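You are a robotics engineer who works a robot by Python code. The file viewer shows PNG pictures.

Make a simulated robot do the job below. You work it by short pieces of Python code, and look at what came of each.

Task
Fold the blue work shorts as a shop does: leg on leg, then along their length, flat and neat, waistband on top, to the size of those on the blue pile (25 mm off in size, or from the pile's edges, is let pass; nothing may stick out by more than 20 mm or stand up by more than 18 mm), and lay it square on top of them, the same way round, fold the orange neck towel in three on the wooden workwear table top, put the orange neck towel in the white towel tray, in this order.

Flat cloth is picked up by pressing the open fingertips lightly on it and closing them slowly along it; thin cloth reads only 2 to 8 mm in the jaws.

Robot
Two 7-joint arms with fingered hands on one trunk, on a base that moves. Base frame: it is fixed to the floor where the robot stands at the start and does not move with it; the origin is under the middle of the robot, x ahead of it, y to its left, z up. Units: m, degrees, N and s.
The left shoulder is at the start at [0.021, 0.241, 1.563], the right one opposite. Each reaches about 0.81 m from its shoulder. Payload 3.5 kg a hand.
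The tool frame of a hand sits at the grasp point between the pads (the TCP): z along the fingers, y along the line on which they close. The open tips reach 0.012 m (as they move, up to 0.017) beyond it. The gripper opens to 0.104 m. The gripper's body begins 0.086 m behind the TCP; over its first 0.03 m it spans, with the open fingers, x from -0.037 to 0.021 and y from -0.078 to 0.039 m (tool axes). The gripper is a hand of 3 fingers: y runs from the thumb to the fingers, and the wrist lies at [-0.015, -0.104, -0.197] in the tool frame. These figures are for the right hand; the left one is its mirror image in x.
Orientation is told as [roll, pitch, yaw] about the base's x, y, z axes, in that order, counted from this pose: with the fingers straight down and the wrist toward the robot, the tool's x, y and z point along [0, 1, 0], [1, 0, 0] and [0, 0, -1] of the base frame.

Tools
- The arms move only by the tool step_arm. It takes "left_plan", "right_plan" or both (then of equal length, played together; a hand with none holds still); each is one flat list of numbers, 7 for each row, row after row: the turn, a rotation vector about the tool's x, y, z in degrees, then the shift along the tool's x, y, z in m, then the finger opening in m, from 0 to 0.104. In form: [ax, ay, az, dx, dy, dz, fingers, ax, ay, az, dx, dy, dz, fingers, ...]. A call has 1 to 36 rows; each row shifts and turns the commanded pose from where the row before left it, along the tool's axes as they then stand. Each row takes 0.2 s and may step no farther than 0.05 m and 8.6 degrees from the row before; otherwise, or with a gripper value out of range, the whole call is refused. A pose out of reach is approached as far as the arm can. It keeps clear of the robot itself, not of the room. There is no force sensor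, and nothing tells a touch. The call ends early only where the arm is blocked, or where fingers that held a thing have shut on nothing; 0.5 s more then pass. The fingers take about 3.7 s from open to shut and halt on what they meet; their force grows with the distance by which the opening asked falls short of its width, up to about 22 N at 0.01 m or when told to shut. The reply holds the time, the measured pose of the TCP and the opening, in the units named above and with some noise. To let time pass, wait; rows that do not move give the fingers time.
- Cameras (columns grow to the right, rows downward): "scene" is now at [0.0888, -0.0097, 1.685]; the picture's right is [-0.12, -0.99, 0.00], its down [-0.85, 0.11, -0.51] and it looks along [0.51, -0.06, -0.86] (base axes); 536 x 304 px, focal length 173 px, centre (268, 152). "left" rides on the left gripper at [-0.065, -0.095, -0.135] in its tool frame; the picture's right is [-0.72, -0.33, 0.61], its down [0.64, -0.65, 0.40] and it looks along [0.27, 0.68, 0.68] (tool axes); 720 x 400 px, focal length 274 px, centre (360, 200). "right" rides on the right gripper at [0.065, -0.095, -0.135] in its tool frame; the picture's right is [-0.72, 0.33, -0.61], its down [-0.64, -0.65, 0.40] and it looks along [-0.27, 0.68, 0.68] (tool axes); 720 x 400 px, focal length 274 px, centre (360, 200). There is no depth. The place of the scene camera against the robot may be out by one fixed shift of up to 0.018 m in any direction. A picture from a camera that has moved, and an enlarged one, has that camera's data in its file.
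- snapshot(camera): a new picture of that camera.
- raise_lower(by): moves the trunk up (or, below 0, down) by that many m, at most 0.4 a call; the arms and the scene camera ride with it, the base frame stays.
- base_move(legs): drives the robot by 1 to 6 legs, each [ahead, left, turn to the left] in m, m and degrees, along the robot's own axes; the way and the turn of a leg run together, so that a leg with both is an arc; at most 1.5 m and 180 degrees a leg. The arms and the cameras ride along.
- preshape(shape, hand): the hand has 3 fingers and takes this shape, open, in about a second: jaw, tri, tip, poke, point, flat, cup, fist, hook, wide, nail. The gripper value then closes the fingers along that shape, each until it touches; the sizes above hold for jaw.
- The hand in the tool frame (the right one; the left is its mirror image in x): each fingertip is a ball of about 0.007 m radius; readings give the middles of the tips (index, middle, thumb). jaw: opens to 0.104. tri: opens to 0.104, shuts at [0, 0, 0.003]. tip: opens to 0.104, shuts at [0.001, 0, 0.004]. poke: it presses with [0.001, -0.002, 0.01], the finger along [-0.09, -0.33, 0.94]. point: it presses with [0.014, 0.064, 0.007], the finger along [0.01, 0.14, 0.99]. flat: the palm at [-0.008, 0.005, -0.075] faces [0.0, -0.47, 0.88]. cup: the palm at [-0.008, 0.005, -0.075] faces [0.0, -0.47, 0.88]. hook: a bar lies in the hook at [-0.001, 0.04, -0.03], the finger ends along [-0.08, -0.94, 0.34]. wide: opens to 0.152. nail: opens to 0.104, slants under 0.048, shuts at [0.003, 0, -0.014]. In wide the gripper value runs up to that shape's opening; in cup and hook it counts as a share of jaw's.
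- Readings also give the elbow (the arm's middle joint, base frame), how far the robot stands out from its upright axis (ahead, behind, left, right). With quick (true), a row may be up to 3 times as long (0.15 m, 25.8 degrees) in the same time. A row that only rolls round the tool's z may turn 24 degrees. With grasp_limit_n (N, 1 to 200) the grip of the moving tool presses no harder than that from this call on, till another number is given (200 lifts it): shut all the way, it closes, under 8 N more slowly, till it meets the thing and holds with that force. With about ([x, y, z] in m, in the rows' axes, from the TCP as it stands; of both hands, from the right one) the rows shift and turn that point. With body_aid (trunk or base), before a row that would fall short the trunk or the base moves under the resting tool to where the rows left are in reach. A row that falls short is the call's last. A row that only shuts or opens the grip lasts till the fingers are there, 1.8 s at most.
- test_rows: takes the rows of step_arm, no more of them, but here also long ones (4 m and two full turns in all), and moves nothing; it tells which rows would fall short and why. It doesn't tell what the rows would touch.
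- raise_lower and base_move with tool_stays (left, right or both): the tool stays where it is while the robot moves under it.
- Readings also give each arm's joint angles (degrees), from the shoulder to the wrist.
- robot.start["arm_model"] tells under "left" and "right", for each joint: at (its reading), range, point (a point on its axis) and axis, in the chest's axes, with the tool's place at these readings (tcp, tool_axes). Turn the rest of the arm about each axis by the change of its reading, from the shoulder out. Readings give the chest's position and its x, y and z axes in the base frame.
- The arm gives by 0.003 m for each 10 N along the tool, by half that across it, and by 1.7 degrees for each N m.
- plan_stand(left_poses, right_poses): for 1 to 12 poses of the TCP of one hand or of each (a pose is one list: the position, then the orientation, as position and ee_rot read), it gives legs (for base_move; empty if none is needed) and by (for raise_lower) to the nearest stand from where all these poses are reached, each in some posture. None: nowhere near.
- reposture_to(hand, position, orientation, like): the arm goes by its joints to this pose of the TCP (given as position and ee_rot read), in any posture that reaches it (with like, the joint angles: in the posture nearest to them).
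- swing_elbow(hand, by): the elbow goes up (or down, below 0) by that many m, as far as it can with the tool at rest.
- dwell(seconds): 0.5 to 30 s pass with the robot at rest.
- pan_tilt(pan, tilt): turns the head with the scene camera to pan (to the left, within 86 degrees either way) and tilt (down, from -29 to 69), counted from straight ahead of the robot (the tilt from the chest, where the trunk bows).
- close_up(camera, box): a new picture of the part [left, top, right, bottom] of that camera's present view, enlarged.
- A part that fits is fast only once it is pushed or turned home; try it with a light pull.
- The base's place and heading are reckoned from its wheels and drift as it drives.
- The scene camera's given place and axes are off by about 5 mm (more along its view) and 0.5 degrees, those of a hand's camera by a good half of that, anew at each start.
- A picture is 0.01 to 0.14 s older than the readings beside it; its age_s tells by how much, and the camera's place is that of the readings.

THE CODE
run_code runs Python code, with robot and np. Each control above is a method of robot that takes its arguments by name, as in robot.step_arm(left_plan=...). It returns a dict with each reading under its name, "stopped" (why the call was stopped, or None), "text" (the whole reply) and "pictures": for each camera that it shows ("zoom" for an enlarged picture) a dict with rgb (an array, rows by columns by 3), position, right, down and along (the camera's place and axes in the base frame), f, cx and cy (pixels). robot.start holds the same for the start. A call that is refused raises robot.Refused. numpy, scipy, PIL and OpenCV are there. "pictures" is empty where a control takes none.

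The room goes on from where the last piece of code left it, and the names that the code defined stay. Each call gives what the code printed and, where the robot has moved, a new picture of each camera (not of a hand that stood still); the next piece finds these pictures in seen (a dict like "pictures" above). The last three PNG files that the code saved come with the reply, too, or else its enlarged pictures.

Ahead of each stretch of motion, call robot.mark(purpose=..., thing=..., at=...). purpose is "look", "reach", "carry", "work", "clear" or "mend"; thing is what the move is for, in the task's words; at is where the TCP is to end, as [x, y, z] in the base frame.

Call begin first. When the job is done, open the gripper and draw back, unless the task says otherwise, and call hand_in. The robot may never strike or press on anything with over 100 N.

Request:
begin()

```text
The code runs in /workdir/runs/start0.
clock: 0.0
left_position: [0.2831, -0.0147, 1.106]
left_ee_rot: [0.0, 0.0, 0.0]
left_opening: 0.1036
left_shape: jaw
left_fingertips: [[-0.0064, 0.058, 0.0026], [0.0102, 0.0592, 0.0035], [0.0, -0.0593, 0.0017]]
left_joint angles: [3.6, 6.0, -62.0, 108.1, -26.6, -86.4, 60.3]
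left_elbow: [0.053, 0.247, 1.262]
right_position: [0.2848, -0.4009, 1.0784]
right_ee_rot: [-0.1, 0.0, 0.1]
right_opening: 0.1036
right_shape: jaw
right_fingertips: [[0.0062, 0.058, 0.002], [-0.0101, 0.0584, 0.0044], [-0.0007, -0.0593, 0.0027]]
right_joint angles: [-34.7, 40.9, 7.3, 111.9, 29.9, -40.4, 13.8]
right_elbow: [-0.085, -0.441, 1.362]
trunk travel left (down, up): [-0.657, 0.097]
robot x, y, heading: [-0.0009, 0.0034, -0.1]
stands out: [0.36, 0.24, 0.32, 0.51]
chest position: [0.0007, -0.0, 1.5633]
chest axes: [[1.0, 0.0, -0.002], [0.0, 1.0, 0.0], [0.002, 0.0, 1.0]]
head pan, tilt: [-7.2, 59.3]
at 0 s; pictures: scene, right, left
```

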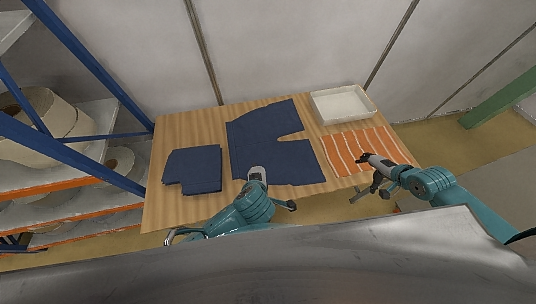

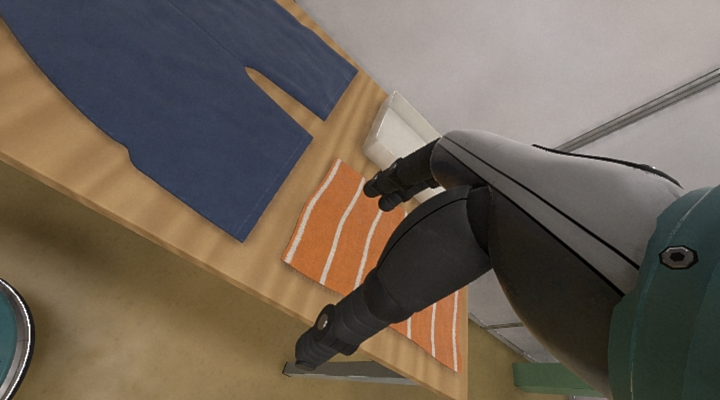

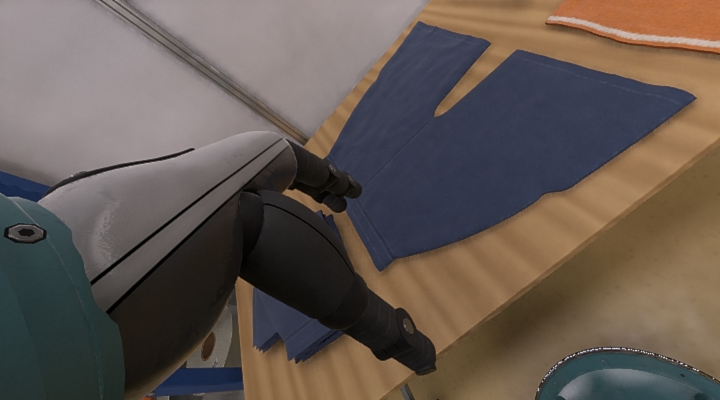

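```python
import numpy as np, cv2, json
from PIL import Image
print(robot.start.keys())
for k,v in robot.start['pictures'].items():
    print(k,{a:b for a,b in v.items() if a!='rgb'})
print(robot.start['arm_model'])
r=robot.close_up(camera='scene',box=[130,70,430,240])
print(r['text'])
z=r['pictures']['zoom']; print({a:b for a,b in z.items() if a!='rgb'}, z['rgb'].shape)
r2=robot.close_up(camera='scene',box=[150,130,240,210])
r3=robot.close_up(camera='scene',box=[300,75,420,190])
```

```text
dict_keys(['stopped', 'text', 'clock', 'left_position', 'left_ee_rot', 'left_opening', 'left_shape', 'left_fingertips', 'left_joint angles', 'left_elbow', 'right_position', 'right_ee_rot', 'right_opening', 'right_shape', 'right_fingertips', 'right_joint angles', 'right_elbow', 'trunk travel left (down, up)', 'robot x, y, heading', 'stands out', 'chest position', 'chest axes', 'head pan, tilt', 'pictures', 'arm_model'])
scene {'position': array([ 0.0888, -0.0097,  1.685 ]), 'right': array([-0.1247, -0.9922,  0.    ]), 'down': array([-0.8534,  0.1073, -0.5101]), 'along': array([ 0.5061, -0.0636, -0.8601]), 'f': 172.9, 'cx': 268.0, 'cy': 152.0, 'age_s': 0.114}
right {'position': array([ 0.1904, -0.3352,  1.2131]), 'right': array([ 0.3276, -0.7189,  0.613 ]), 'down': array([-0.6528, -0.6413, -0.4032]), 'along': array([ 0.6831, -0.2681, -0.6794]), 'f': 274.4, 'cx': 360.0, 'cy': 200.0, 'age_s': 0.102}
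left {'position': array([ 0.1883, -0.0788,  1.2408]), 'right': array([-0.3273, -0.7184, -0.6137]), 'down': array([-0.6529,  0.6415, -0.4028]), 'along': array([ 0.683 ,  0.2689, -0.679 ]), 'f': 274.4, 'cx': 360.0, 'cy': 200.0, 'age_s': 0.117}
{'left': {'at': [3.58, 5.99, -61.98, 108.07, -26.58, -86.42, 60.31], 'range': [[-66.0, 170.0], [-23.0, 147.0], [-147.0, 147.0], [2.0, 144.0], [-164.0, 164.0], [-115.0, 115.0], [-172.0, 172.0]], 'point': [[0.02, 0.1735, 0.0], [0.02, 0.2405, 0.0], [0.0256, 0.25, -0.0898], [0.0524, 0.2468, -0.3012], [0.0968, 0.1645, -0.3067], [0.1785, 0.0004, -0.2597], [0.2117, 0.0004, -0.3035]], 'axis': [[0.0, -1.0, 0.0], [0.998, 0.0, 0.0625], [-0.0622, -0.1044, 0.9926], [-0.878, -0.4672, -0.1041], [-0.4319, 0.8671, -0.2484], [-0.6929, -0.4953, -0.524], [-0.6032, 0.0001, 0.7976]], 'slides': [False, False, False, False, False, False, False], 'tcp': [0.2833, -0.0147, -0.4567], 'tool_axes': [[0.0001, 1.0, 0.0], [1.0, -0.0001, 0.0018], [0.0018, 0.0, -1.0]]}, 'right': {'at': [-34.71, 40.92, 7.26, 111.93, 29.92, -40.36, 13.85], 'range': [[-66.0, 170.0], [-23.0, 147.0], [-147.0, 147.0], [2.0, 144.0], [-164.0, 164.0], [-115.0, 115.0], [-172.0, 172.0]], 'point': [[0.02, -0.1735, 0.0], [0.02, -0.2405, 0.0], [-0.0189, -0.2998, -0.0562], [-0.085, -0.4408, -0.2016], [-0.0016, -0.4454, -0.2439], [0.1803, -0.4159, -0.2872], [0.2135, -0.4159, -0.3311]], 'axis': [[0.0, -1.0, 0.0], [-0.8221, 0.0, 0.5694], [-0.4302, -0.6551, -0.6211], [0.266, -0.7495, 0.6062], [0.9609, 0.156, -0.2289], [0.1922, -0.9705, 0.1455], [0.603, -0.0002, -0.7978]], 'slides': [False, False, False, False, False, False, False], 'tcp': [0.285, -0.4009, -0.4843], 'tool_axes': [[-0.0013, 1.0, -0.0012], [1.0, 0.0013, 0.0015], [0.0015, -0.0012, -1.0]]}}
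1.79 times; it has an f, cx and cy of its own
{'position': array([ 0.0888, -0.0097,  1.685 ]), 'right': array([-0.1247, -0.9922,  0.    ]), 'down': array([-0.8534,  0.1073, -0.5101]), 'along': array([ 0.5061, -0.0636, -0.8601]), 'f': 308.9, 'cx': 246.6, 'cy': 146.6, 'age_s': 0.114} (304, 536, 3)
at 0 s; pictures: 002_zoom.png, 003_zoom.png, 004_zoom.png
```

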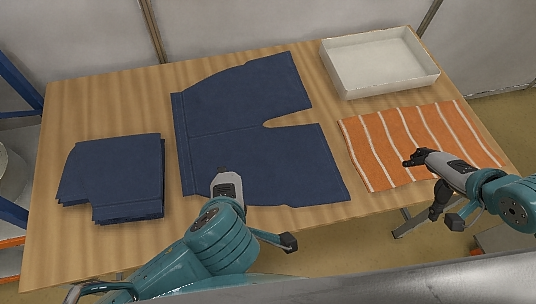

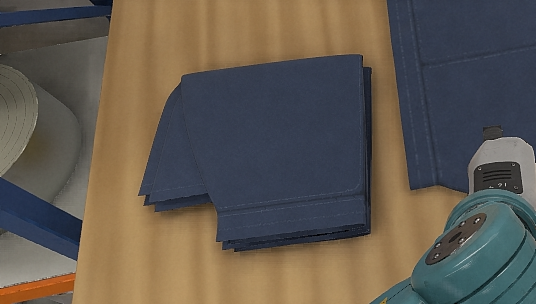

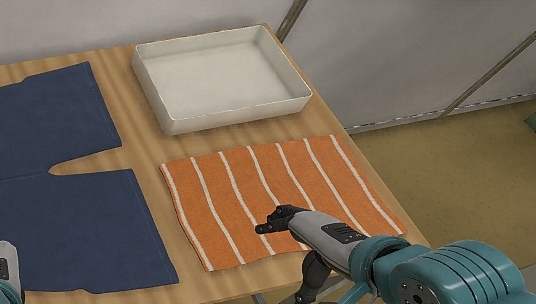

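```python
def ray(p,u,v):
    d=p['along']+p['right']*(u-p['cx'])/p['f']+p['down']*(v-p['cy'])/p['f']
    return d/np.linalg.norm(d)
def onz(p,u,v,z):
    d=ray(p,u,v); t=(z-p['position'][2])/d[2]; return p['position']+t*d
def proj(p,X):
    d=np.asarray(X,float)-p['position']; a=d@p['along']
    return np.stack([p['cx']+p['f']*(d@p['right'])/a, p['cy']+p['f']*(d@p['down'])/a],-1)
def tri(obs):
    A=np.zeros((3,3));b=np.zeros(3)
    for p,u,v in obs:
        d=ray(p,u,v);M=np.eye(3)-np.outer(d,d);A+=M;b+=M@p['position']
    X=np.linalg.solve(A,b)
    return X,[np.round(proj(p,X)-[u,v],1) for p,u,v in obs]
def crop(p,box,s,name):
    im=Image.fromarray(p['rgb']).crop(box); im=im.resize((im.width*s,im.height*s),Image.BICUBIC); im.save(name)
S0=robot.start['pictures']
Z1=z
zs=robot.close_up(camera='scene',box=[215,90,335,200])['pictures']['zoom']
print({a:b for a,b in zs.items() if a!='rgb'},zs['rgb'].shape)
crop(zs,(0,0,536,304),2,'a.png')
crop(S0['right'],(100,0,480,400),3,'b.png')
crop(S0['left'],(300,0,720,300),3,'c.png')
```

```text
{'position': array([ 0.0888, -0.0097,  1.685 ]), 'right': array([-0.1247, -0.9922,  0.    ]), 'down': array([-0.8534,  0.1073, -0.5101]), 'along': array([ 0.5061, -0.0636, -0.8601]), 'f': 477.9, 'cx': 248.7, 'cy': 171.3, 'age_s': 0.114} (304, 536, 3)
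at 0 s; pictures: a.png, b.png, c.png
```

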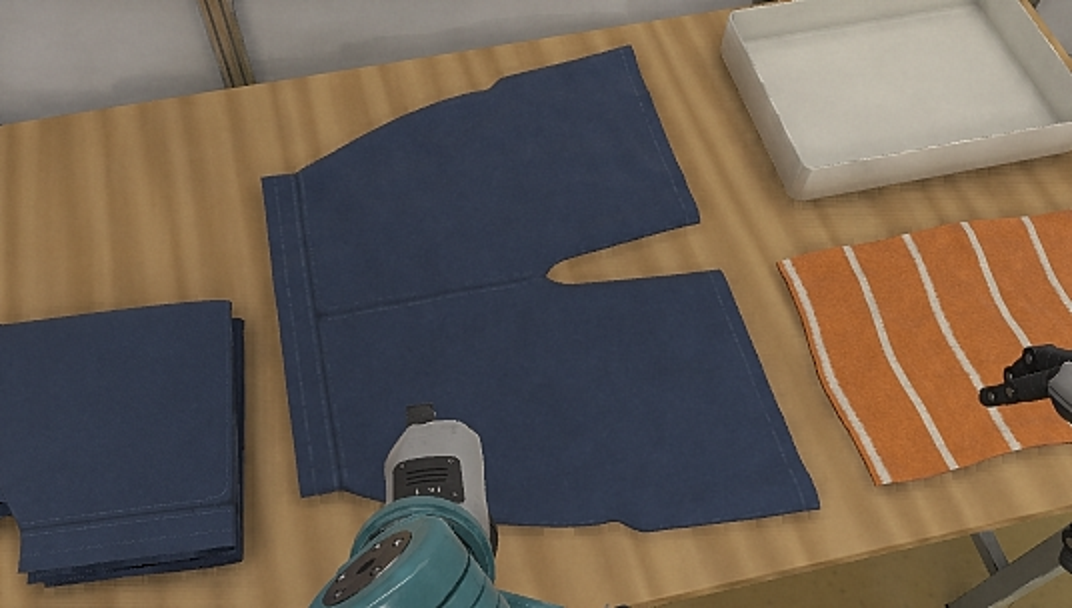

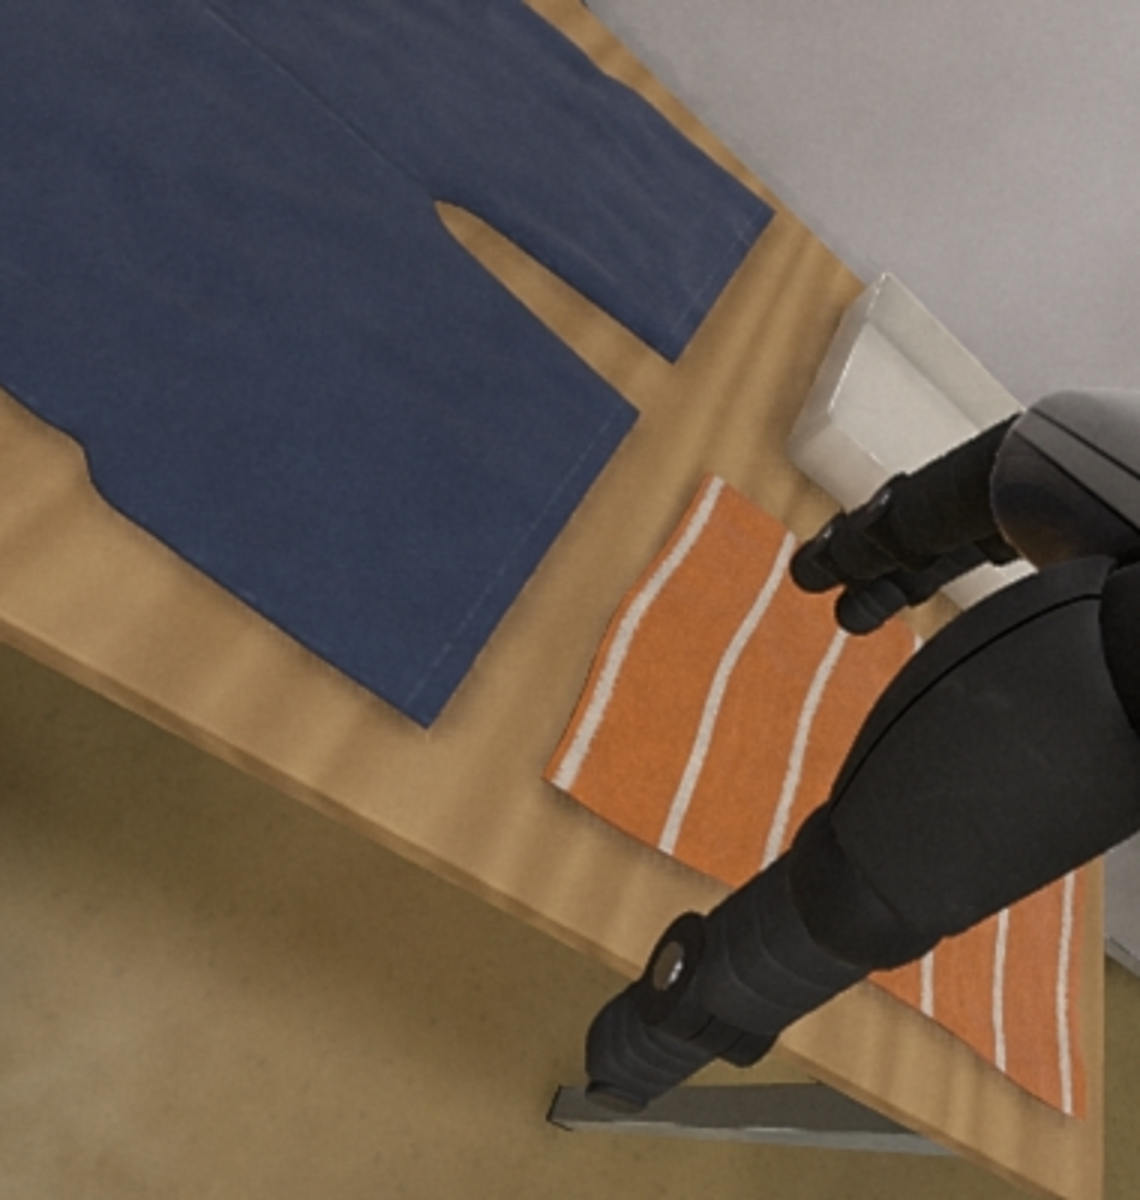

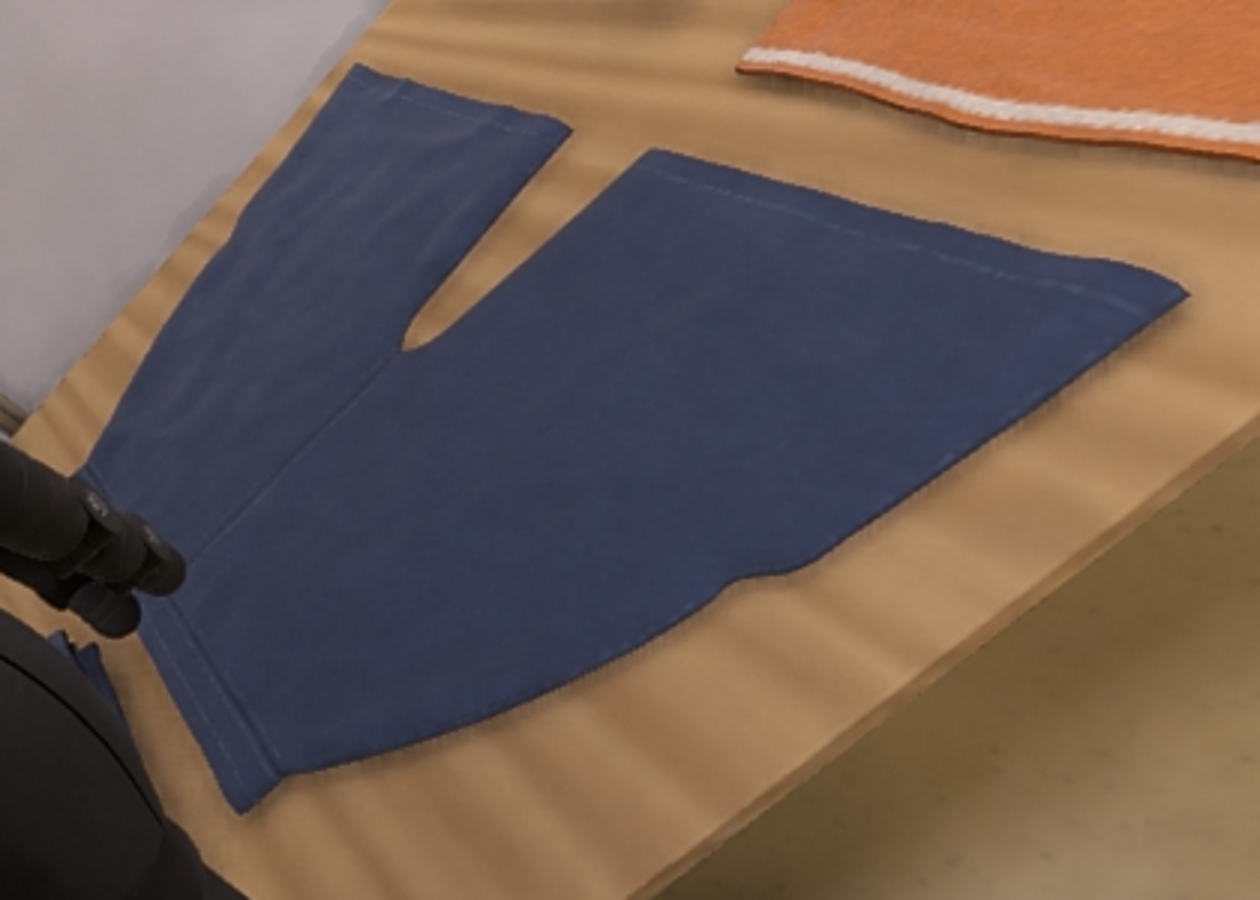

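```python
A=lambda u,v:(zs,u/2,v/2)
B=lambda u,v:(S0['right'],100+u/3,v/3)
C=lambda u,v:(S0['left'],300+u/3,v/3)
pts={'nearhem_out':[A(820,509),B(430,729),C(1190,294)],
'nearhem_in':[A(722,270),B(640,412),C(652,149)],
'farhem_in':[A(699,222),B(676,364),C(573,129)],
'farhem_out':[A(631,45),B(775,211),C(356,63)],
'crotch':[A(545,275),B(436,201),C(403,350)],
'towel_farleft':[A(777,263),B(711,472),C(736,69)],
'waist_near':[A(301,497),None,C(241,814)],
'towel_nearleft':[A(877,486),B(544,776),None]}
for k,o in pts.items():
    oo=[x for x in o if x]
    X,e=tri(oo); print(k,X.round(4),e)
    if o[1] and o[2]:
        X,e=tri(o[1:]); print('   hands only',X.round(4),e, 'scene',onz(*o[0],X[2]).round(4))
```

```text
nearhem_out [ 0.3695 -0.3605  0.8131] [array([2.3, 4.4]), array([ 1.4, -1.5]), array([-7.8, -0.7])]
   hands only [ 0.3627 -0.3599  0.818 ] [array([-0.7,  0.8]), array([-1.1, -0.8])] scene [ 0.377  -0.3567  0.818 ]
nearhem_in [ 0.6593 -0.3397  0.8011] [array([2.2, 4.4]), array([3. , 0.1]), array([-6.2,  1.8])]
   hands only [ 0.6301 -0.3348  0.8214] [array([-0.,  0.]), array([-0. , -0.1])] scene [ 0.6583 -0.3303  0.8214]
farhem_in [ 0.7359 -0.3347  0.7952] [array([3. , 3.2]), array([2.1, 0.1]), array([-5.4,  2.5])]
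   hands only [ 0.7033 -0.3311  0.8165] [array([ 0.1, -0. ]), array([0., 0.])] scene [ 0.73   -0.3223  0.8165]
farhem_out [ 1.025  -0.3094  0.8032] [array([2.2, 3.2]), array([2.8, 0.5]), array([-4.1,  2.8])]
   hands only [ 0.9622 -0.3047  0.831 ] [array([ 0.5, -0.5]), array([0.4, 0.6])] scene [ 1.0075 -0.2967  0.831 ]
crotch [ 0.6857 -0.1444  0.7928] [array([2.4, 3.3]), array([3.2, 0.7]), array([-4.6,  1.7])]
   hands only [ 0.6562 -0.15    0.8137] [array([ 0.1, -0.1]), array([0.1, 0.1])] scene [ 0.6812 -0.1372  0.8137]
towel_farleft [ 0.6645 -0.406   0.7985] [array([2.6, 3.6]), array([2. , 0.1]), array([-6.4,  2.1])]
   hands only [ 0.6375 -0.3991  0.8177] [array([-0.2,  0.2]), array([-0.2, -0.3])] scene [ 0.6624 -0.3945  0.8177]
waist_near [0.4784 0.147  0.7504] [array([-0.2,  0.4]), array([-0.1, -0.4])]
towel_nearleft [ 0.3962 -0.4265  0.7938] [array([-0.7,  2.6]), array([ 3.1, -1.8])]
at 0 s; pictures: none, as the robot has not moved
```

```python
from scipy.optimize import least_squares
from scipy.spatial.transform import Rotation as Rot
def corr(p,dp,dr):
    # dp, dr given in the camera's own axes (right, down, along)
    M=np.stack([p['right'],p['down'],p['along']],1)
    M2=M@Rot.from_rotvec(dr).as_matrix()
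    q=dict(p); q['position']=p['position']+M@dp; q['right'],q['down'],q['along']=M2.T
    return q
zt=robot.close_up(camera='scene',box=[345,145,405,205])['pictures']['zoom']
crop(zt,(0,0,536,304),2,'a.png')
crop(S0['right'],(280,150,440,400),4,'b.png')
crop(S0['left'],(300,150,460,400),4,'c.png')
R0=np.array([[0,1,0],[1,0,0],[0,0,-1.]]).T
def Rtool(rpy): return Rot.from_euler('xyz',rpy,degrees=True).as_matrix()@R0
for h in ['left','right']:
    P=np.array(robot.start[h+'_position']);R=Rtool(robot.start[h+'_ee_rot'])
    T=P+np.array(robot.start[h+'_fingertips'])@R.T
    print(h,T.round(4),proj(zt,T)*2,proj(S0[h],T), (proj(S0[h],T)-([280,150] if h=='right' else [300,150]))*4)
```

```text
left [[ 0.3411 -0.0211  1.1034]
 [ 0.3423 -0.0045  1.1025]
 [ 0.2238 -0.0147  1.1043]] [[-604.36512927  294.36500313]
 [-650.63661225  297.63742727]
 [-584.8215265   627.62366952]] [[350.80829478 190.46961426]
 [336.31786397 203.53741276]
 [413.38323022 349.14644752]] [[203.23317913 161.87845704]
 [145.27145587 214.14965106]
 [453.5329209  796.58579009]]
right [[ 0.3428 -0.3946  1.0764]
 [ 0.3432 -0.4109  1.074 ]
 [ 0.2255 -0.4017  1.0757]] [[358.93677619 206.71807172]
 [396.09977573 203.72709735]
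 [505.95279846 502.0669365 ]] [[371.37176923 191.92782191]
 [384.07538486 206.09545904]
 [309.41992526 352.5446862 ]] [[365.48707693 167.71128764]
 [416.30153945 224.38183617]
 [117.67970104 810.17874481]]
at 0 s; pictures: a.png, b.png, c.png
```

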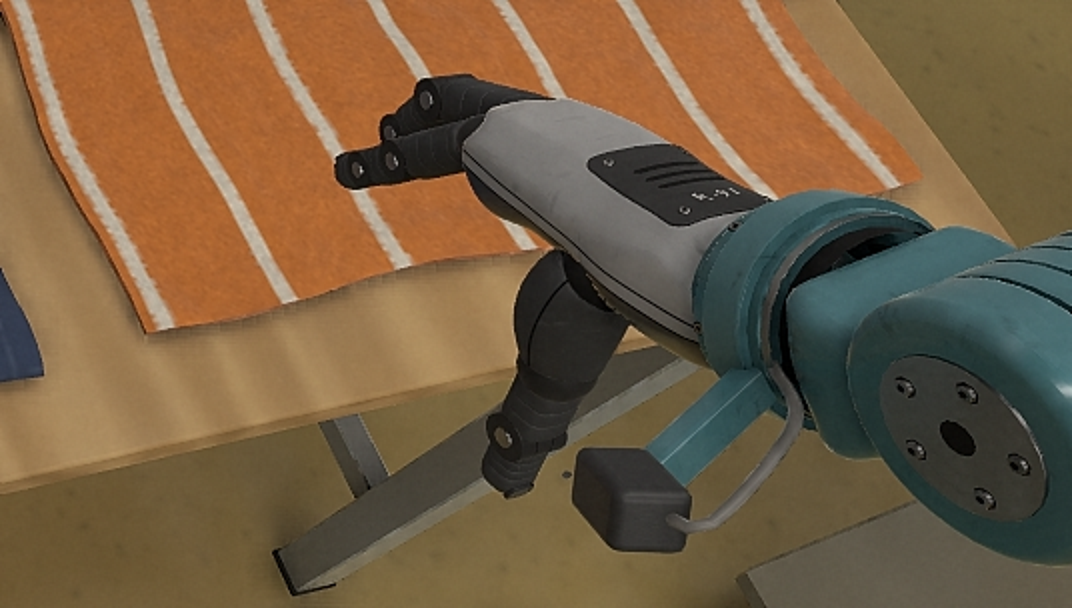

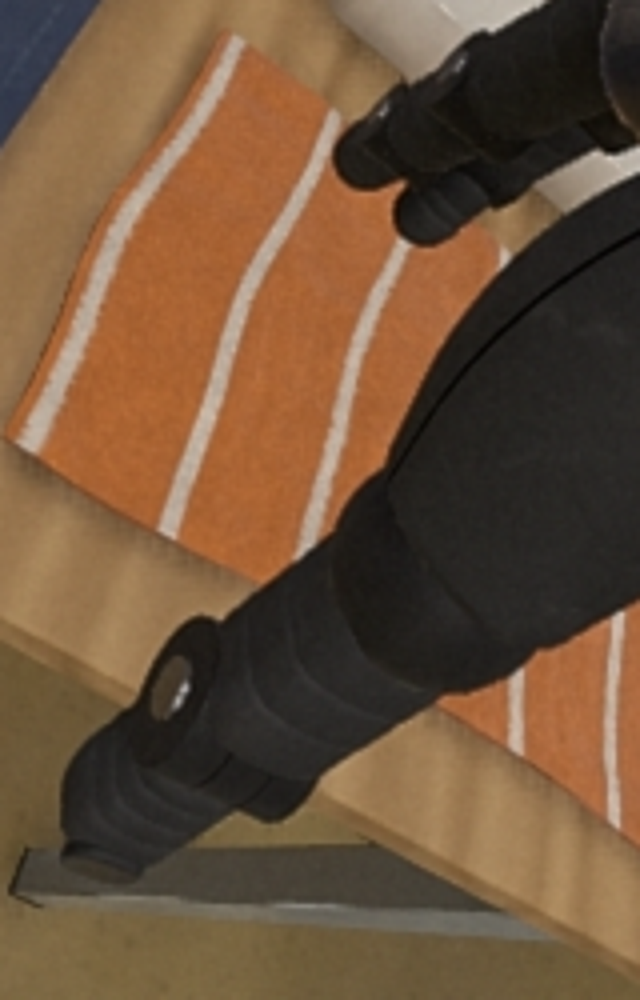

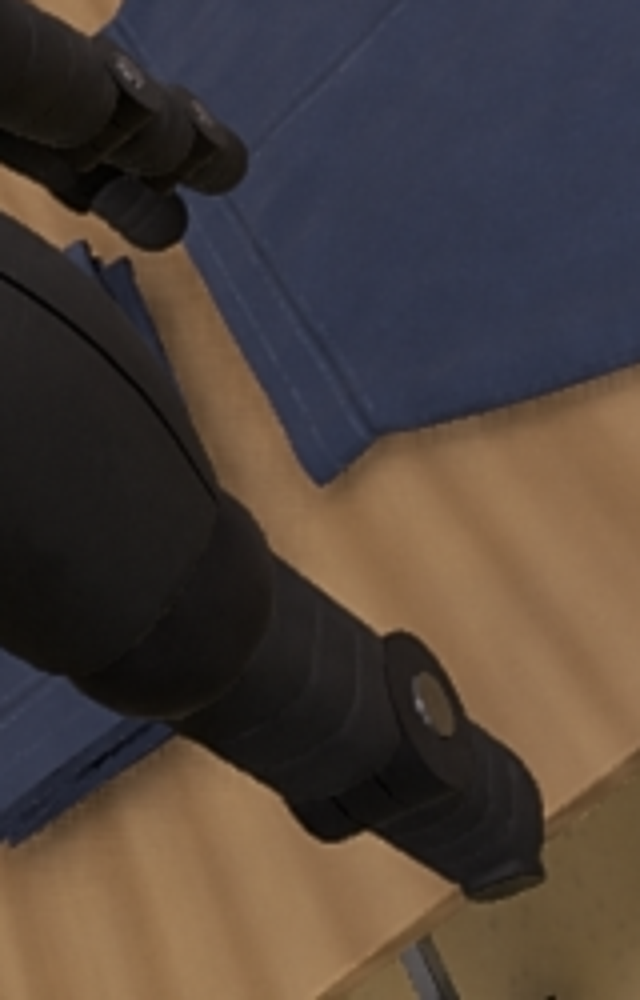

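```python
names=list(pts.keys())
Rr=Rtool(robot.start['right_ee_rot']);Pr=np.array(robot.start['right_position'])
Rl=Rtool(robot.start['left_ee_rot']);Pl=np.array(robot.start['left_position'])
tipsR=Pr+np.array([[0.006,0.059,0.003],[-0.011,0.059,0.004],[0,-0.06,0.002]])@Rr.T
tipsL=Pl+np.array([[-0.006,0.059,0.003],[0.011,0.059,0.004],[0,-0.06,0.002]])@Rl.T
known=[(0,zt,tipsR[0],352/2,172/2,1.5),(0,zt,tipsR[2],508/2,470/2,2.5),
 (1,S0['right'],tipsR[0],280+367/4,150+158/4,1.5),(1,S0['right'],tipsR[1],280+428/4,150+212/4,1.5),
 (2,S0['left'],tipsL[0],300+215/4,150+160/4,1.5),(2,S0['left'],tipsL[1],300+153/4,150+218/4,1.5)]
def res(x):
    c=x[:18].reshape(3,6); zc=x[18]; X=x[19:].reshape(-1,3); out=[]
    for n,Xi in zip(names,X):
        for j,o in enumerate(pts[n]):
            if o: out+=list((proj(corr(o[0],c[j,:3],c[j,3:]),Xi)-[o[1],o[2]])/0.6)
        out.append((Xi[2]-zc)/0.002)
    for j,p,Xk,u,v,s in known: out+=list((proj(corr(p,c[j,:3],c[j,3:]),Xk)-[u,v])/s)
    out+=list(c[0,:3]/0.011)+list(c[0,3:]/np.radians(.4))
    for j in (1,2): out+=list(c[j,:3]/0.0025)+list(c[j,3:]/np.radians(.25))
    return np.array(out)
x0=np.r_[np.zeros(18),0.818,np.concatenate([onz(*pts[n][0],0.818) for n in names])]
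sol=least_squares(res,x0,x_scale=0.01); x=sol.x
cov=np.linalg.inv(sol.jac.T@sol.jac)
CAL=x[:18].reshape(3,6); print(CAL[:,:3].round(4),np.degrees(CAL[:,3:]).round(2),x[18],np.sqrt(cov[18,18]),sol.cost)
for n,Xi in zip(names,x[19:].reshape(-1,3)): print(n,Xi.round(4))
ZC=x[18]
def cs(p): return corr(p,CAL[0,:3],CAL[0,3:])
def cr(p): return corr(p,CAL[1,:3],CAL[1,3:])
def cl(p): return corr(p,CAL[2,:3],CAL[2,3:])
def ortho(p,z,xr,yr,res=0.001,grid=0.05,name=None,gain=1.0):
    xs=np.arange(xr[1],xr[0],-res); ys=np.arange(yr[1],yr[0],-res)
    Y,X=np.meshgrid(ys,xs); W=np.stack([X,Y,np.full_like(X,z)],-1)
    uv=proj(p,W).astype(np.float32)-0.5
    im=cv2.remap(p['rgb'],uv[...,0],uv[...,1],cv2.INTER_CUBIC)
    im[((W-p['position'])@p['along'])<0]=0
    im=np.clip(im.astype(float)*gain,0,255).astype(np.uint8)
    if grid:
        ov=im.copy()
        for gx in np.arange(np.ceil(xr[0]/grid)*grid,xr[1],grid):
            r=int(round((xr[1]-gx)/res)); cv2.line(ov,(0,r),(im.shape[1],r),(255,255,255),1); cv2.putText(im,'%.2f'%gx,(2,r-2),0,0.4,(255,255,0),1);cv2.putText(ov,'%.2f'%gx,(2,r-2),0,0.4,(255,255,0),1)
        for gy in np.arange(np.ceil(yr[0]/grid)*grid,yr[1],grid):
            c=int(round((yr[1]-gy)/res)); cv2.line(ov,(c,0),(c,im.shape[0]),(255,255,255),1); cv2.putText(im,'%.2f'%gy,(c+2,12),0,0.4,(255,255,0),1);cv2.putText(ov,'%.2f'%gy,(c+2,12),0,0.4,(255,255,0),1)
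        im=cv2.addWeighted(im,0.8,ov,0.2,0)
    if name: Image.fromarray(im).save(name)
    return im
ortho(cs(Z1),ZC,(0.2,1.15),(-0.95,0.7),0.00125,0.1,'a.png',1.3)
zp=r2['pictures']['zoom']
ortho(cs(zp),ZC+0.025,(0.35,0.85),(0.1,0.65),0.0005,0.05,'b.png',1.8);
```

```text
[[ 0.0068  0.0101  0.0152]
 [-0.0008  0.0017 -0.0005]
 [-0.0016 -0.0008  0.002 ]] [[-0.19  0.2   0.33]
 [-0.04  0.11  0.21]
 [-0.33 -0.16 -0.  ]] 0.8065456927418468 0.004785786367300601 13.55962337413946
nearhem_out [ 0.3674 -0.3615  0.8075]
nearhem_in [ 0.6464 -0.3374  0.8068]
farhem_in [ 0.7169 -0.3313  0.8052]
farhem_out [ 1.0023 -0.3084  0.809 ]
crotch [ 0.6674 -0.1466  0.8045]
towel_farleft [ 0.6502 -0.4016  0.8055]
waist_near [0.4445 0.1252 0.8067]
towel_nearleft [ 0.3826 -0.4221  0.8071]
at 0 s; pictures: a.png, b.png
```

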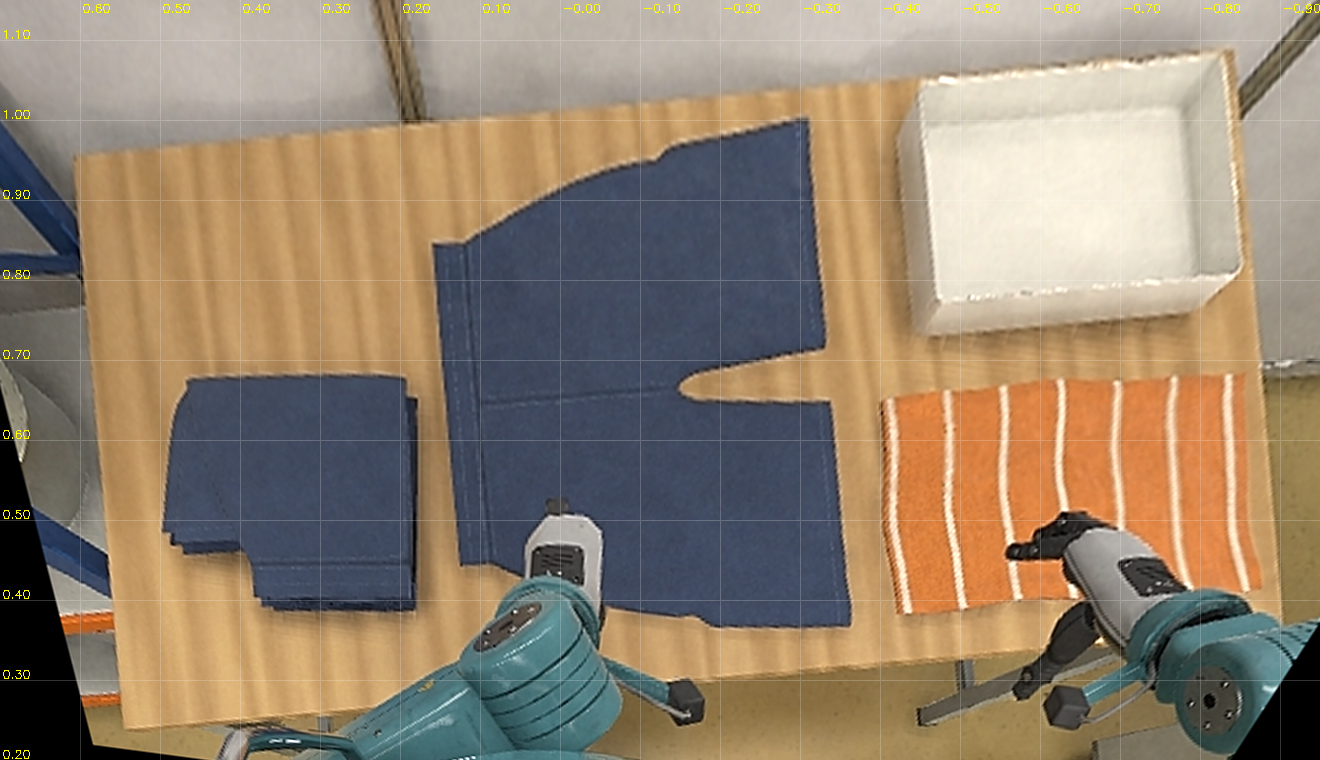

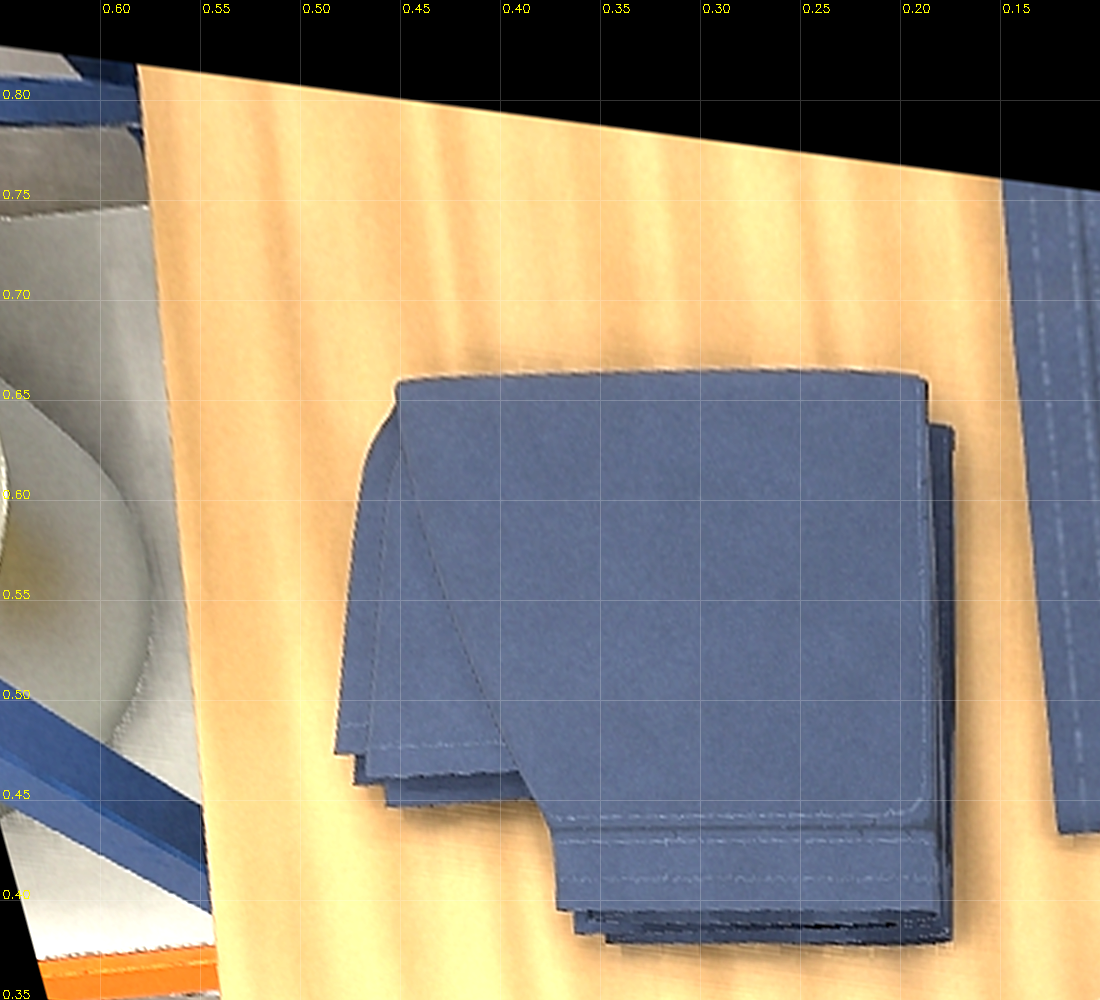

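```python
for pitch in (0,-15,-30,-45):
    L=[[0.83,0.135,0.81,0,pitch,4.3]]; Rg=[[0.98,-0.285,0.81,0,pitch,4.3]]
    try:
        a=robot.plan_stand(left_poses=L,right_poses=Rg); print(pitch,a['text'])
    except Exception as e: print(pitch,e)
for pitch in (0,-30):
    L=[[0.46,0.11,0.81,0,pitch,4.3]]; Rg=[[0.385,-0.34,0.81,0,pitch,4.3]]
    a=robot.plan_stand(left_poses=L,right_poses=Rg); print('near',pitch,a['text'])
print(Rtool([0,-30,0]))
print(a.keys())
```

```text
0 legs: [[0.225, -0.15, 0.0], [0.0, 0.0, 15.0]]
by: -0.4
-15 legs: [[0.225, -0.15, 0.0], [0.0, 0.0, 15.0]]
by: -0.4
-30 legs: [[0.225, -0.15, 0.0], [0.0, 0.0, 15.0]]
by: -0.4
-45 legs: [[0.225, -0.15, 0.0], [0.0, 0.0, 15.0]]
by: -0.4
near 0 legs: []
by: -0.3
near -30 legs: []
by: -0.3
[[ 0.         0.8660254  0.5      ]
 [ 1.         0.         0.       ]
 [ 0.         0.5       -0.8660254]]
dict_keys(['stopped', 'text', 'legs', 'by', 'pictures'])
at 0 s; pictures: scene
```

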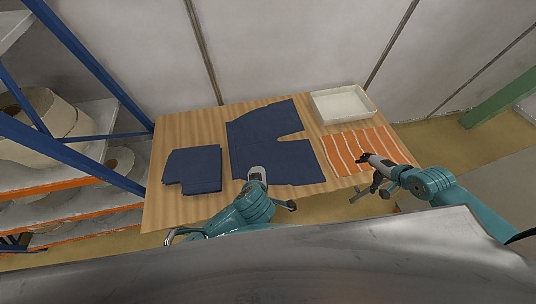

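```python
for pitch in (0,-30,-50):
    for xx in (0.6,0.7,0.75,0.8,0.85,0.9,0.95,0.98):
        a=robot.plan_stand(right_poses=[[xx,-0.285,0.81,0,pitch,0]]); print(pitch,xx,a['legs'],a['by'])
```

```text
0 0.6 [] -0.4
0 0.7 [] -0.6
0 0.75 [[0.075, 0.0, 0.0]] -0.5
0 0.8 [[0.075, 0.0, 0.0], [0.0, 0.0, 15.0]] -0.5
0 0.85 [[0.225, -0.075, 0.0]] -0.4
0 0.9 [[0.225, -0.15, 0.0], [0.0, 0.0, 15.0]] -0.4
0 0.95 [[0.15, -0.225, 0.0], [0.0, 0.0, 60.0]] -0.4
0 0.98 [[0.225, -0.45, 0.0], [0.0, 0.0, 60.0]] -0.4
-30 0.6 [] -0.4
-30 0.7 [] -0.5
-30 0.75 [] -0.5
-30 0.8 [] -0.6
-30 0.85 [[0.0, 0.0, 15.0]] -0.6
-30 0.9 [[0.225, -0.075, 0.0]] -0.4
-30 0.95 [[0.225, -0.15, 0.0], [0.0, 0.0, 15.0]] -0.4
-30 0.98 [[0.225, -0.15, 0.0], [0.0, 0.0, 15.0]] -0.4
-50 0.6 [] -0.4
-50 0.7 [] -0.5
-50 0.75 [] -0.5
-50 0.8 [] -0.6
-50 0.85 [[0.0, 0.0, 15.0]] -0.6
-50 0.9 [[0.0, 0.0, 30.0]] -0.6
-50 0.95 [[0.225, -0.15, 0.0], [0.0, 0.0, 15.0]] -0.4
-50 0.98 [[0.075, -0.225, 0.0], [0.0, 0.0, 60.0]] -0.5
at 0 s; pictures: scene
```

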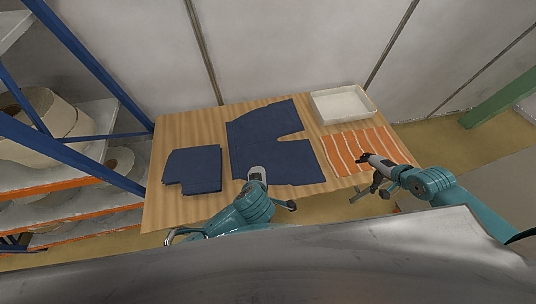

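```python
import time
def maxx(zv,pitch=0,y=-0.226):
    lo,hi=0.5,1.0;b=None
    for i in range(6):
        m=(lo+hi)/2
        a=robot.plan_stand(right_poses=[[m,y,zv,0,pitch,0]])
        if a['legs']==[]: lo=m;b=a['by']
        else: hi=m
    return round(lo,3),b
t=time.time()
for zv in (1.36,1.16,0.96,0.81,0.7,0.6): print(zv,maxx(zv),time.time()-t)
sc=cs(S0['scene'])
print('foot',onz(cs(zt),283/2,572/2,0.03),onz(cs(zt),690/2,360/2,0.03))
```

```text
1.36 (0.594, 0.0) 0.9106583595275879
1.16 (0.578, -0.1) 1.7216036319732666
0.96 (0.609, -0.3) 2.5407209396362305
0.81 (0.68, -0.5) 3.5347177982330322
0.7 (0.727, -0.6) 4.722077369689941
0.6 (0.711, -0.6) 5.925353527069092
foot [ 0.40604041 -0.83671734  0.03      ] [ 0.5528835  -1.31238109  0.03      ]
at 0 s; pictures: scene
```

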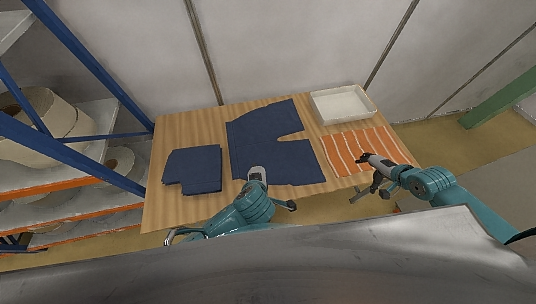

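```python
from scipy.spatial.transform import Slerp
from scipy.interpolate import PchipInterpolator
ST={'r':robot.start}
CMD={}
def sync(r=None,hands=('left','right')):
    r=r or ST['r']
    for h in hands:
        o=CMD[h][2] if h in CMD else 0.104
        CMD[h]=[np.array(r[h+'_position'],float),Rtool(r[h+'_ee_rot']),o]
sync()
def rpy(R): return Rot.from_matrix(R@R0.T).as_euler('xyz',degrees=True)
def show(r,full=False):
    ST['r']=r
    print('t',r.get('clock'),'stopped',r.get('stopped'))
    for h in ('left','right'):
        print(' ',h,r[h+'_position'],r[h+'_ee_rot'],'open',r[h+'_opening'],'elbow',r[h+'_elbow'],'q',r[h+'_joint angles'])
        if full: print('     tips',r[h+'_fingertips'],'cmd',CMD[h][0].round(4))
    print('  base',r['robot x, y, heading'],'out',r['stands out'],'chest',r['chest position'],r['chest axes'][0],'travel',r['trunk travel left (down, up)'])
def rows_from(h,poses):
    P,R,o=CMD[h]; out=[]
    for Pn,Rn,on in poses:
        out+=list(np.degrees(Rot.from_matrix(R.T@Rn).as_rotvec()))+list(R.T@(Pn-P))+[float(np.clip(on,0,0.104))]
        P,R=Pn,Rn
    return [float(v) for v in out]
def path(h,keys,n,ease=True,start=None):
    # keys: (pos,rpy or matrix,opening[,time share]); smooth curve through them, n rows
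    P,R,o=start or CMD[h]
    Ps=[P];Rs=[R];os_=[o];ts=[0]
    for k in keys:
        Ps.append(np.array(k[0],float) if k[0] is not None else Ps[-1])
        Rs.append(Rs[-1] if k[1] is None else (np.array(k[1]) if np.ndim(k[1])==2 else Rtool(k[1])))
        os_.append(os_[-1] if k[2] is None else k[2])
        d=max(np.linalg.norm(Ps[-1]-Ps[-2]),Rot.from_matrix(Rs[-2].T@Rs[-1]).magnitude()*0.33,1e-4)
        ts.append(ts[-1]+(k[3] if len(k)>3 else d))
    ts=np.array(ts)/ts[-1]; s=np.arange(1,n+1)/n
    if ease: s=0.45*s+0.55*(0.5-0.5*np.cos(np.pi*s))
    s=np.clip(s,0,1)
    PP=PchipInterpolator(ts,np.array(Ps))(s); RR=Slerp(ts,Rot.from_matrix(np.array(Rs)))(s).as_matrix(); oo=np.interp(s,ts,os_)
    return [(PP[i],RR[i],oo[i]) for i in range(n)]
def chk(rows):
    a=np.array(rows).reshape(-1,7); return len(a),np.linalg.norm(a[:,:3],axis=1).max().round(2),np.linalg.norm(a[:,3:6],axis=1).max().round(4)
def test(L=None,R=None):
    kw={}
    if L: kw['left_plan']=rows_from('left',L); print('L',chk(kw['left_plan']))
    if R: kw['right_plan']=rows_from('right',R); print('R',chk(kw['right_plan']))
    print(robot.test_rows(**kw)['text'])
def go(L=None,R=None,full=True,**kw):
    if L: kw['left_plan']=rows_from('left',L)
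    if R: kw['right_plan']=rows_from('right',R)
    r=robot.step_arm(**kw)
    if L: CMD['left']=list(L[-1])
    if R: CMD['right']=list(R[-1])
    show(r,full)
    if r['stopped']: print(r['text']); sync(r,[h for h,x in (('left',L),('right',R)) if x])
    return r
L=path('left',[([0.53,0.12,1.06],[0,0,0],0.05)],9)
Rr_=path('right',[([0.55,-0.33,1.06],[0,0,0],0.05)],9)
test(L,Rr_)
```

```text
L (9, np.float64(0.0), np.float64(0.0415))
R (9, np.float64(0.02), np.float64(0.04))
every row is in reach
left fingertips at the last pose, as now bent (base frame): [[0.588, 0.114, 1.057], [0.589, 0.131, 1.056], [0.471, 0.12, 1.058]]
right fingertips at the last pose, as now bent (base frame): [[0.608, -0.324, 1.057], [0.609, -0.341, 1.056], [0.491, -0.33, 1.058]]
at 0 s; pictures: scene
```

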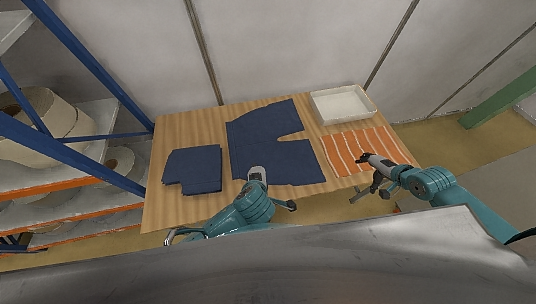

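```python
robot.mark(purpose='reach',thing='blue work shorts',at=[0.83,0.14,0.81])
L=path('left',[([0.53,0.12,1.06],[0,0,0],0.05)],9)
Rr_=path('right',[([0.55,-0.33,1.06],[0,0,0],0.05)],9)
r=go(L,Rr_)
P1=r['pictures']
r=robot.raise_lower(by=-0.3,tool_stays='both'); show(r,True); print(r['text'])
```

```text
t 2.5 stopped None
  left [0.5294, 0.1199, 1.0603] [0.0, 0.0, 0.0] open 0.0468 elbow [0.191, 0.276, 1.315] q [30.6, 10.6, -44.4, 66.0, 3.7, -54.0, 43.2]
     tips [[-0.0064, 0.028, 0.0034], [0.0105, 0.031, 0.0036], [-0.0006, -0.0299, 0.0031]] cmd [0.53 0.12 1.06]
  right [0.5498, -0.3301, 1.0598] [-0.1, 0.0, 0.1] open 0.0498 elbow [0.174, -0.345, 1.323] q [27.2, 21.9, -17.9, 58.6, 25.1, -44.6, 3.8]
     tips [[0.0059, 0.0307, 0.004], [-0.0107, 0.0323, 0.0041], [0.0004, -0.0328, 0.0024]] cmd [ 0.55 -0.33  1.06]
  base [-0.0009, 0.0034, -0.1] out [0.62, 0.24, 0.35, 0.41] chest [0.0001, -0.0002, 1.5629] [1.0, 0.0, -0.0016] travel [-0.657, 0.097]
t 7.6 stopped None
  left [0.5297, 0.12, 1.0607] [0.0, 0.0, 0.0] open 0.0494 elbow [0.286, 0.3, 1.08] q [52.6, 14.5, -34.7, 107.7, 18.8, -107.5, 39.0]
     tips [[-0.0058, 0.0314, 0.0037], [0.0116, 0.0319, 0.0038], [-0.0002, -0.033, 0.0028]] cmd [0.53 0.12 1.06]
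  right [0.5502, -0.3301, 1.0599] [-0.1, 0.0, 0.1] open 0.0494 elbow [0.233, -0.405, 1.085] q [44.4, 34.0, -10.5, 102.4, 34.1, -96.9, 15.6]
     tips [[0.0058, 0.0324, 0.0045], [-0.0107, 0.0323, 0.0041], [0.0004, -0.0328, 0.0024]] cmd [ 0.55 -0.33  1.06]
  base [-0.0009, 0.0034, -0.1] out [0.62, 0.24, 0.37, 0.48] chest [0.0309, -0.0, 1.2638] [0.9963, 0.0, -0.0858] travel [-0.357, 0.397]
clock: 7.6
left_position: [0.5297, 0.12, 1.0607]
left_ee_rot: [0.0, 0.0, 0.0]
left_opening: 0.0494
left_shape: jaw
left_fingertips: [[-0.0058, 0.0314, 0.0037], [0.0116, 0.0319, 0.0038], [-0.0002, -0.033, 0.0028]]
left_joint angles: [52.6, 14.5, -34.7, 107.7, 18.8, -107.5, 39.0]
left_elbow: [0.286, 0.3, 1.08]
right_position: [0.5502, -0.3301, 1.0599]
right_ee_rot: [-0.1, 0.0, 0.1]
right_opening: 0.0494
right_shape: jaw
right_fingertips: [[0.0058, 0.0324, 0.0045], [-0.0107, 0.0323, 0.0041], [0.0004, -0.0328, 0.0024]]
right_joint angles: [44.4, 34.0, -10.5, 102.4, 34.1, -96.9, 15.6]
right_elbow: [0.233, -0.405, 1.085]
trunk travel left (down, up): [-0.357, 0.397]
robot x, y, heading: [-0.0009, 0.0034, -0.1]
stands out: [0.62, 0.24, 0.37, 0.48]
chest position: [0.0309, -0.0, 1.2638]
chest axes: [[0.9963, 0.0, -0.0858], [0.0, 1.0, 0.0], [0.0858, 0.0, 0.9963]]
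head pan, tilt: [-7.2, 59.3]
at 8 s; pictures: scene, right, left
```

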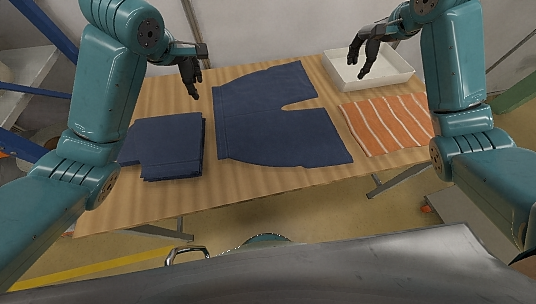

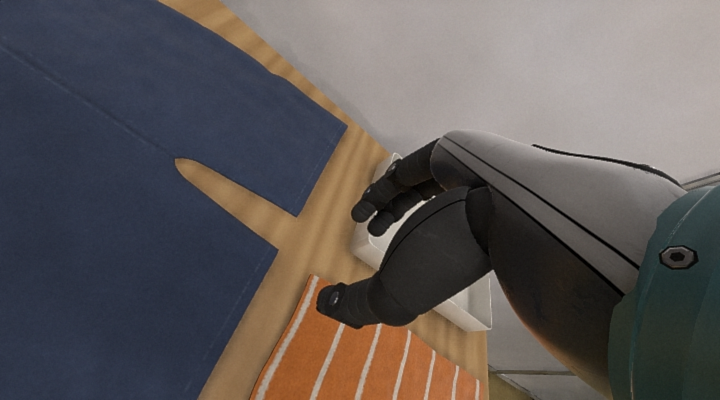

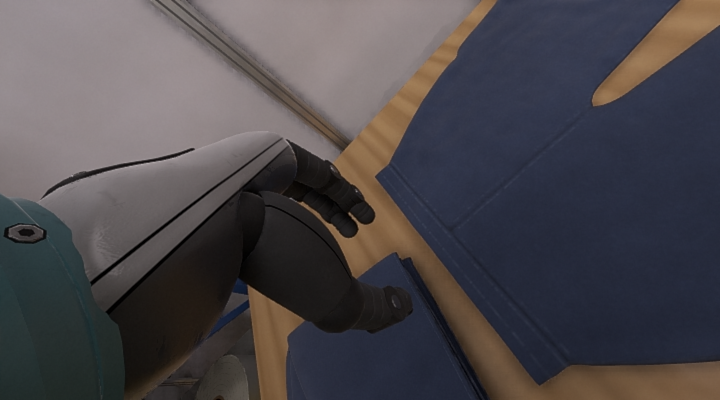

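```python
S2=dict(seen)
z2=robot.close_up(camera='scene',box=[195,50,375,180])['pictures']['zoom']
z2b=robot.close_up(camera='scene',box=[110,190,330,300])['pictures']['zoom']
crop(z2,(0,0,536,304),2,'a.png'); crop(z2b,(0,0,536,304),2,'b.png')
im=Image.new('RGB',(1500,1200)); 
im.paste(Image.fromarray(S2['right']['rgb']).crop((150,60,400,400)).resize((750,1020),Image.BICUBIC),(0,0))
im.paste(Image.fromarray(S2['left']['rgb']).crop((370,0,620,400)).resize((750,1200),Image.BICUBIC),(750,0)); im.save('c.png')
```

```text
at 8 s; pictures: a.png, b.png, c.png
```

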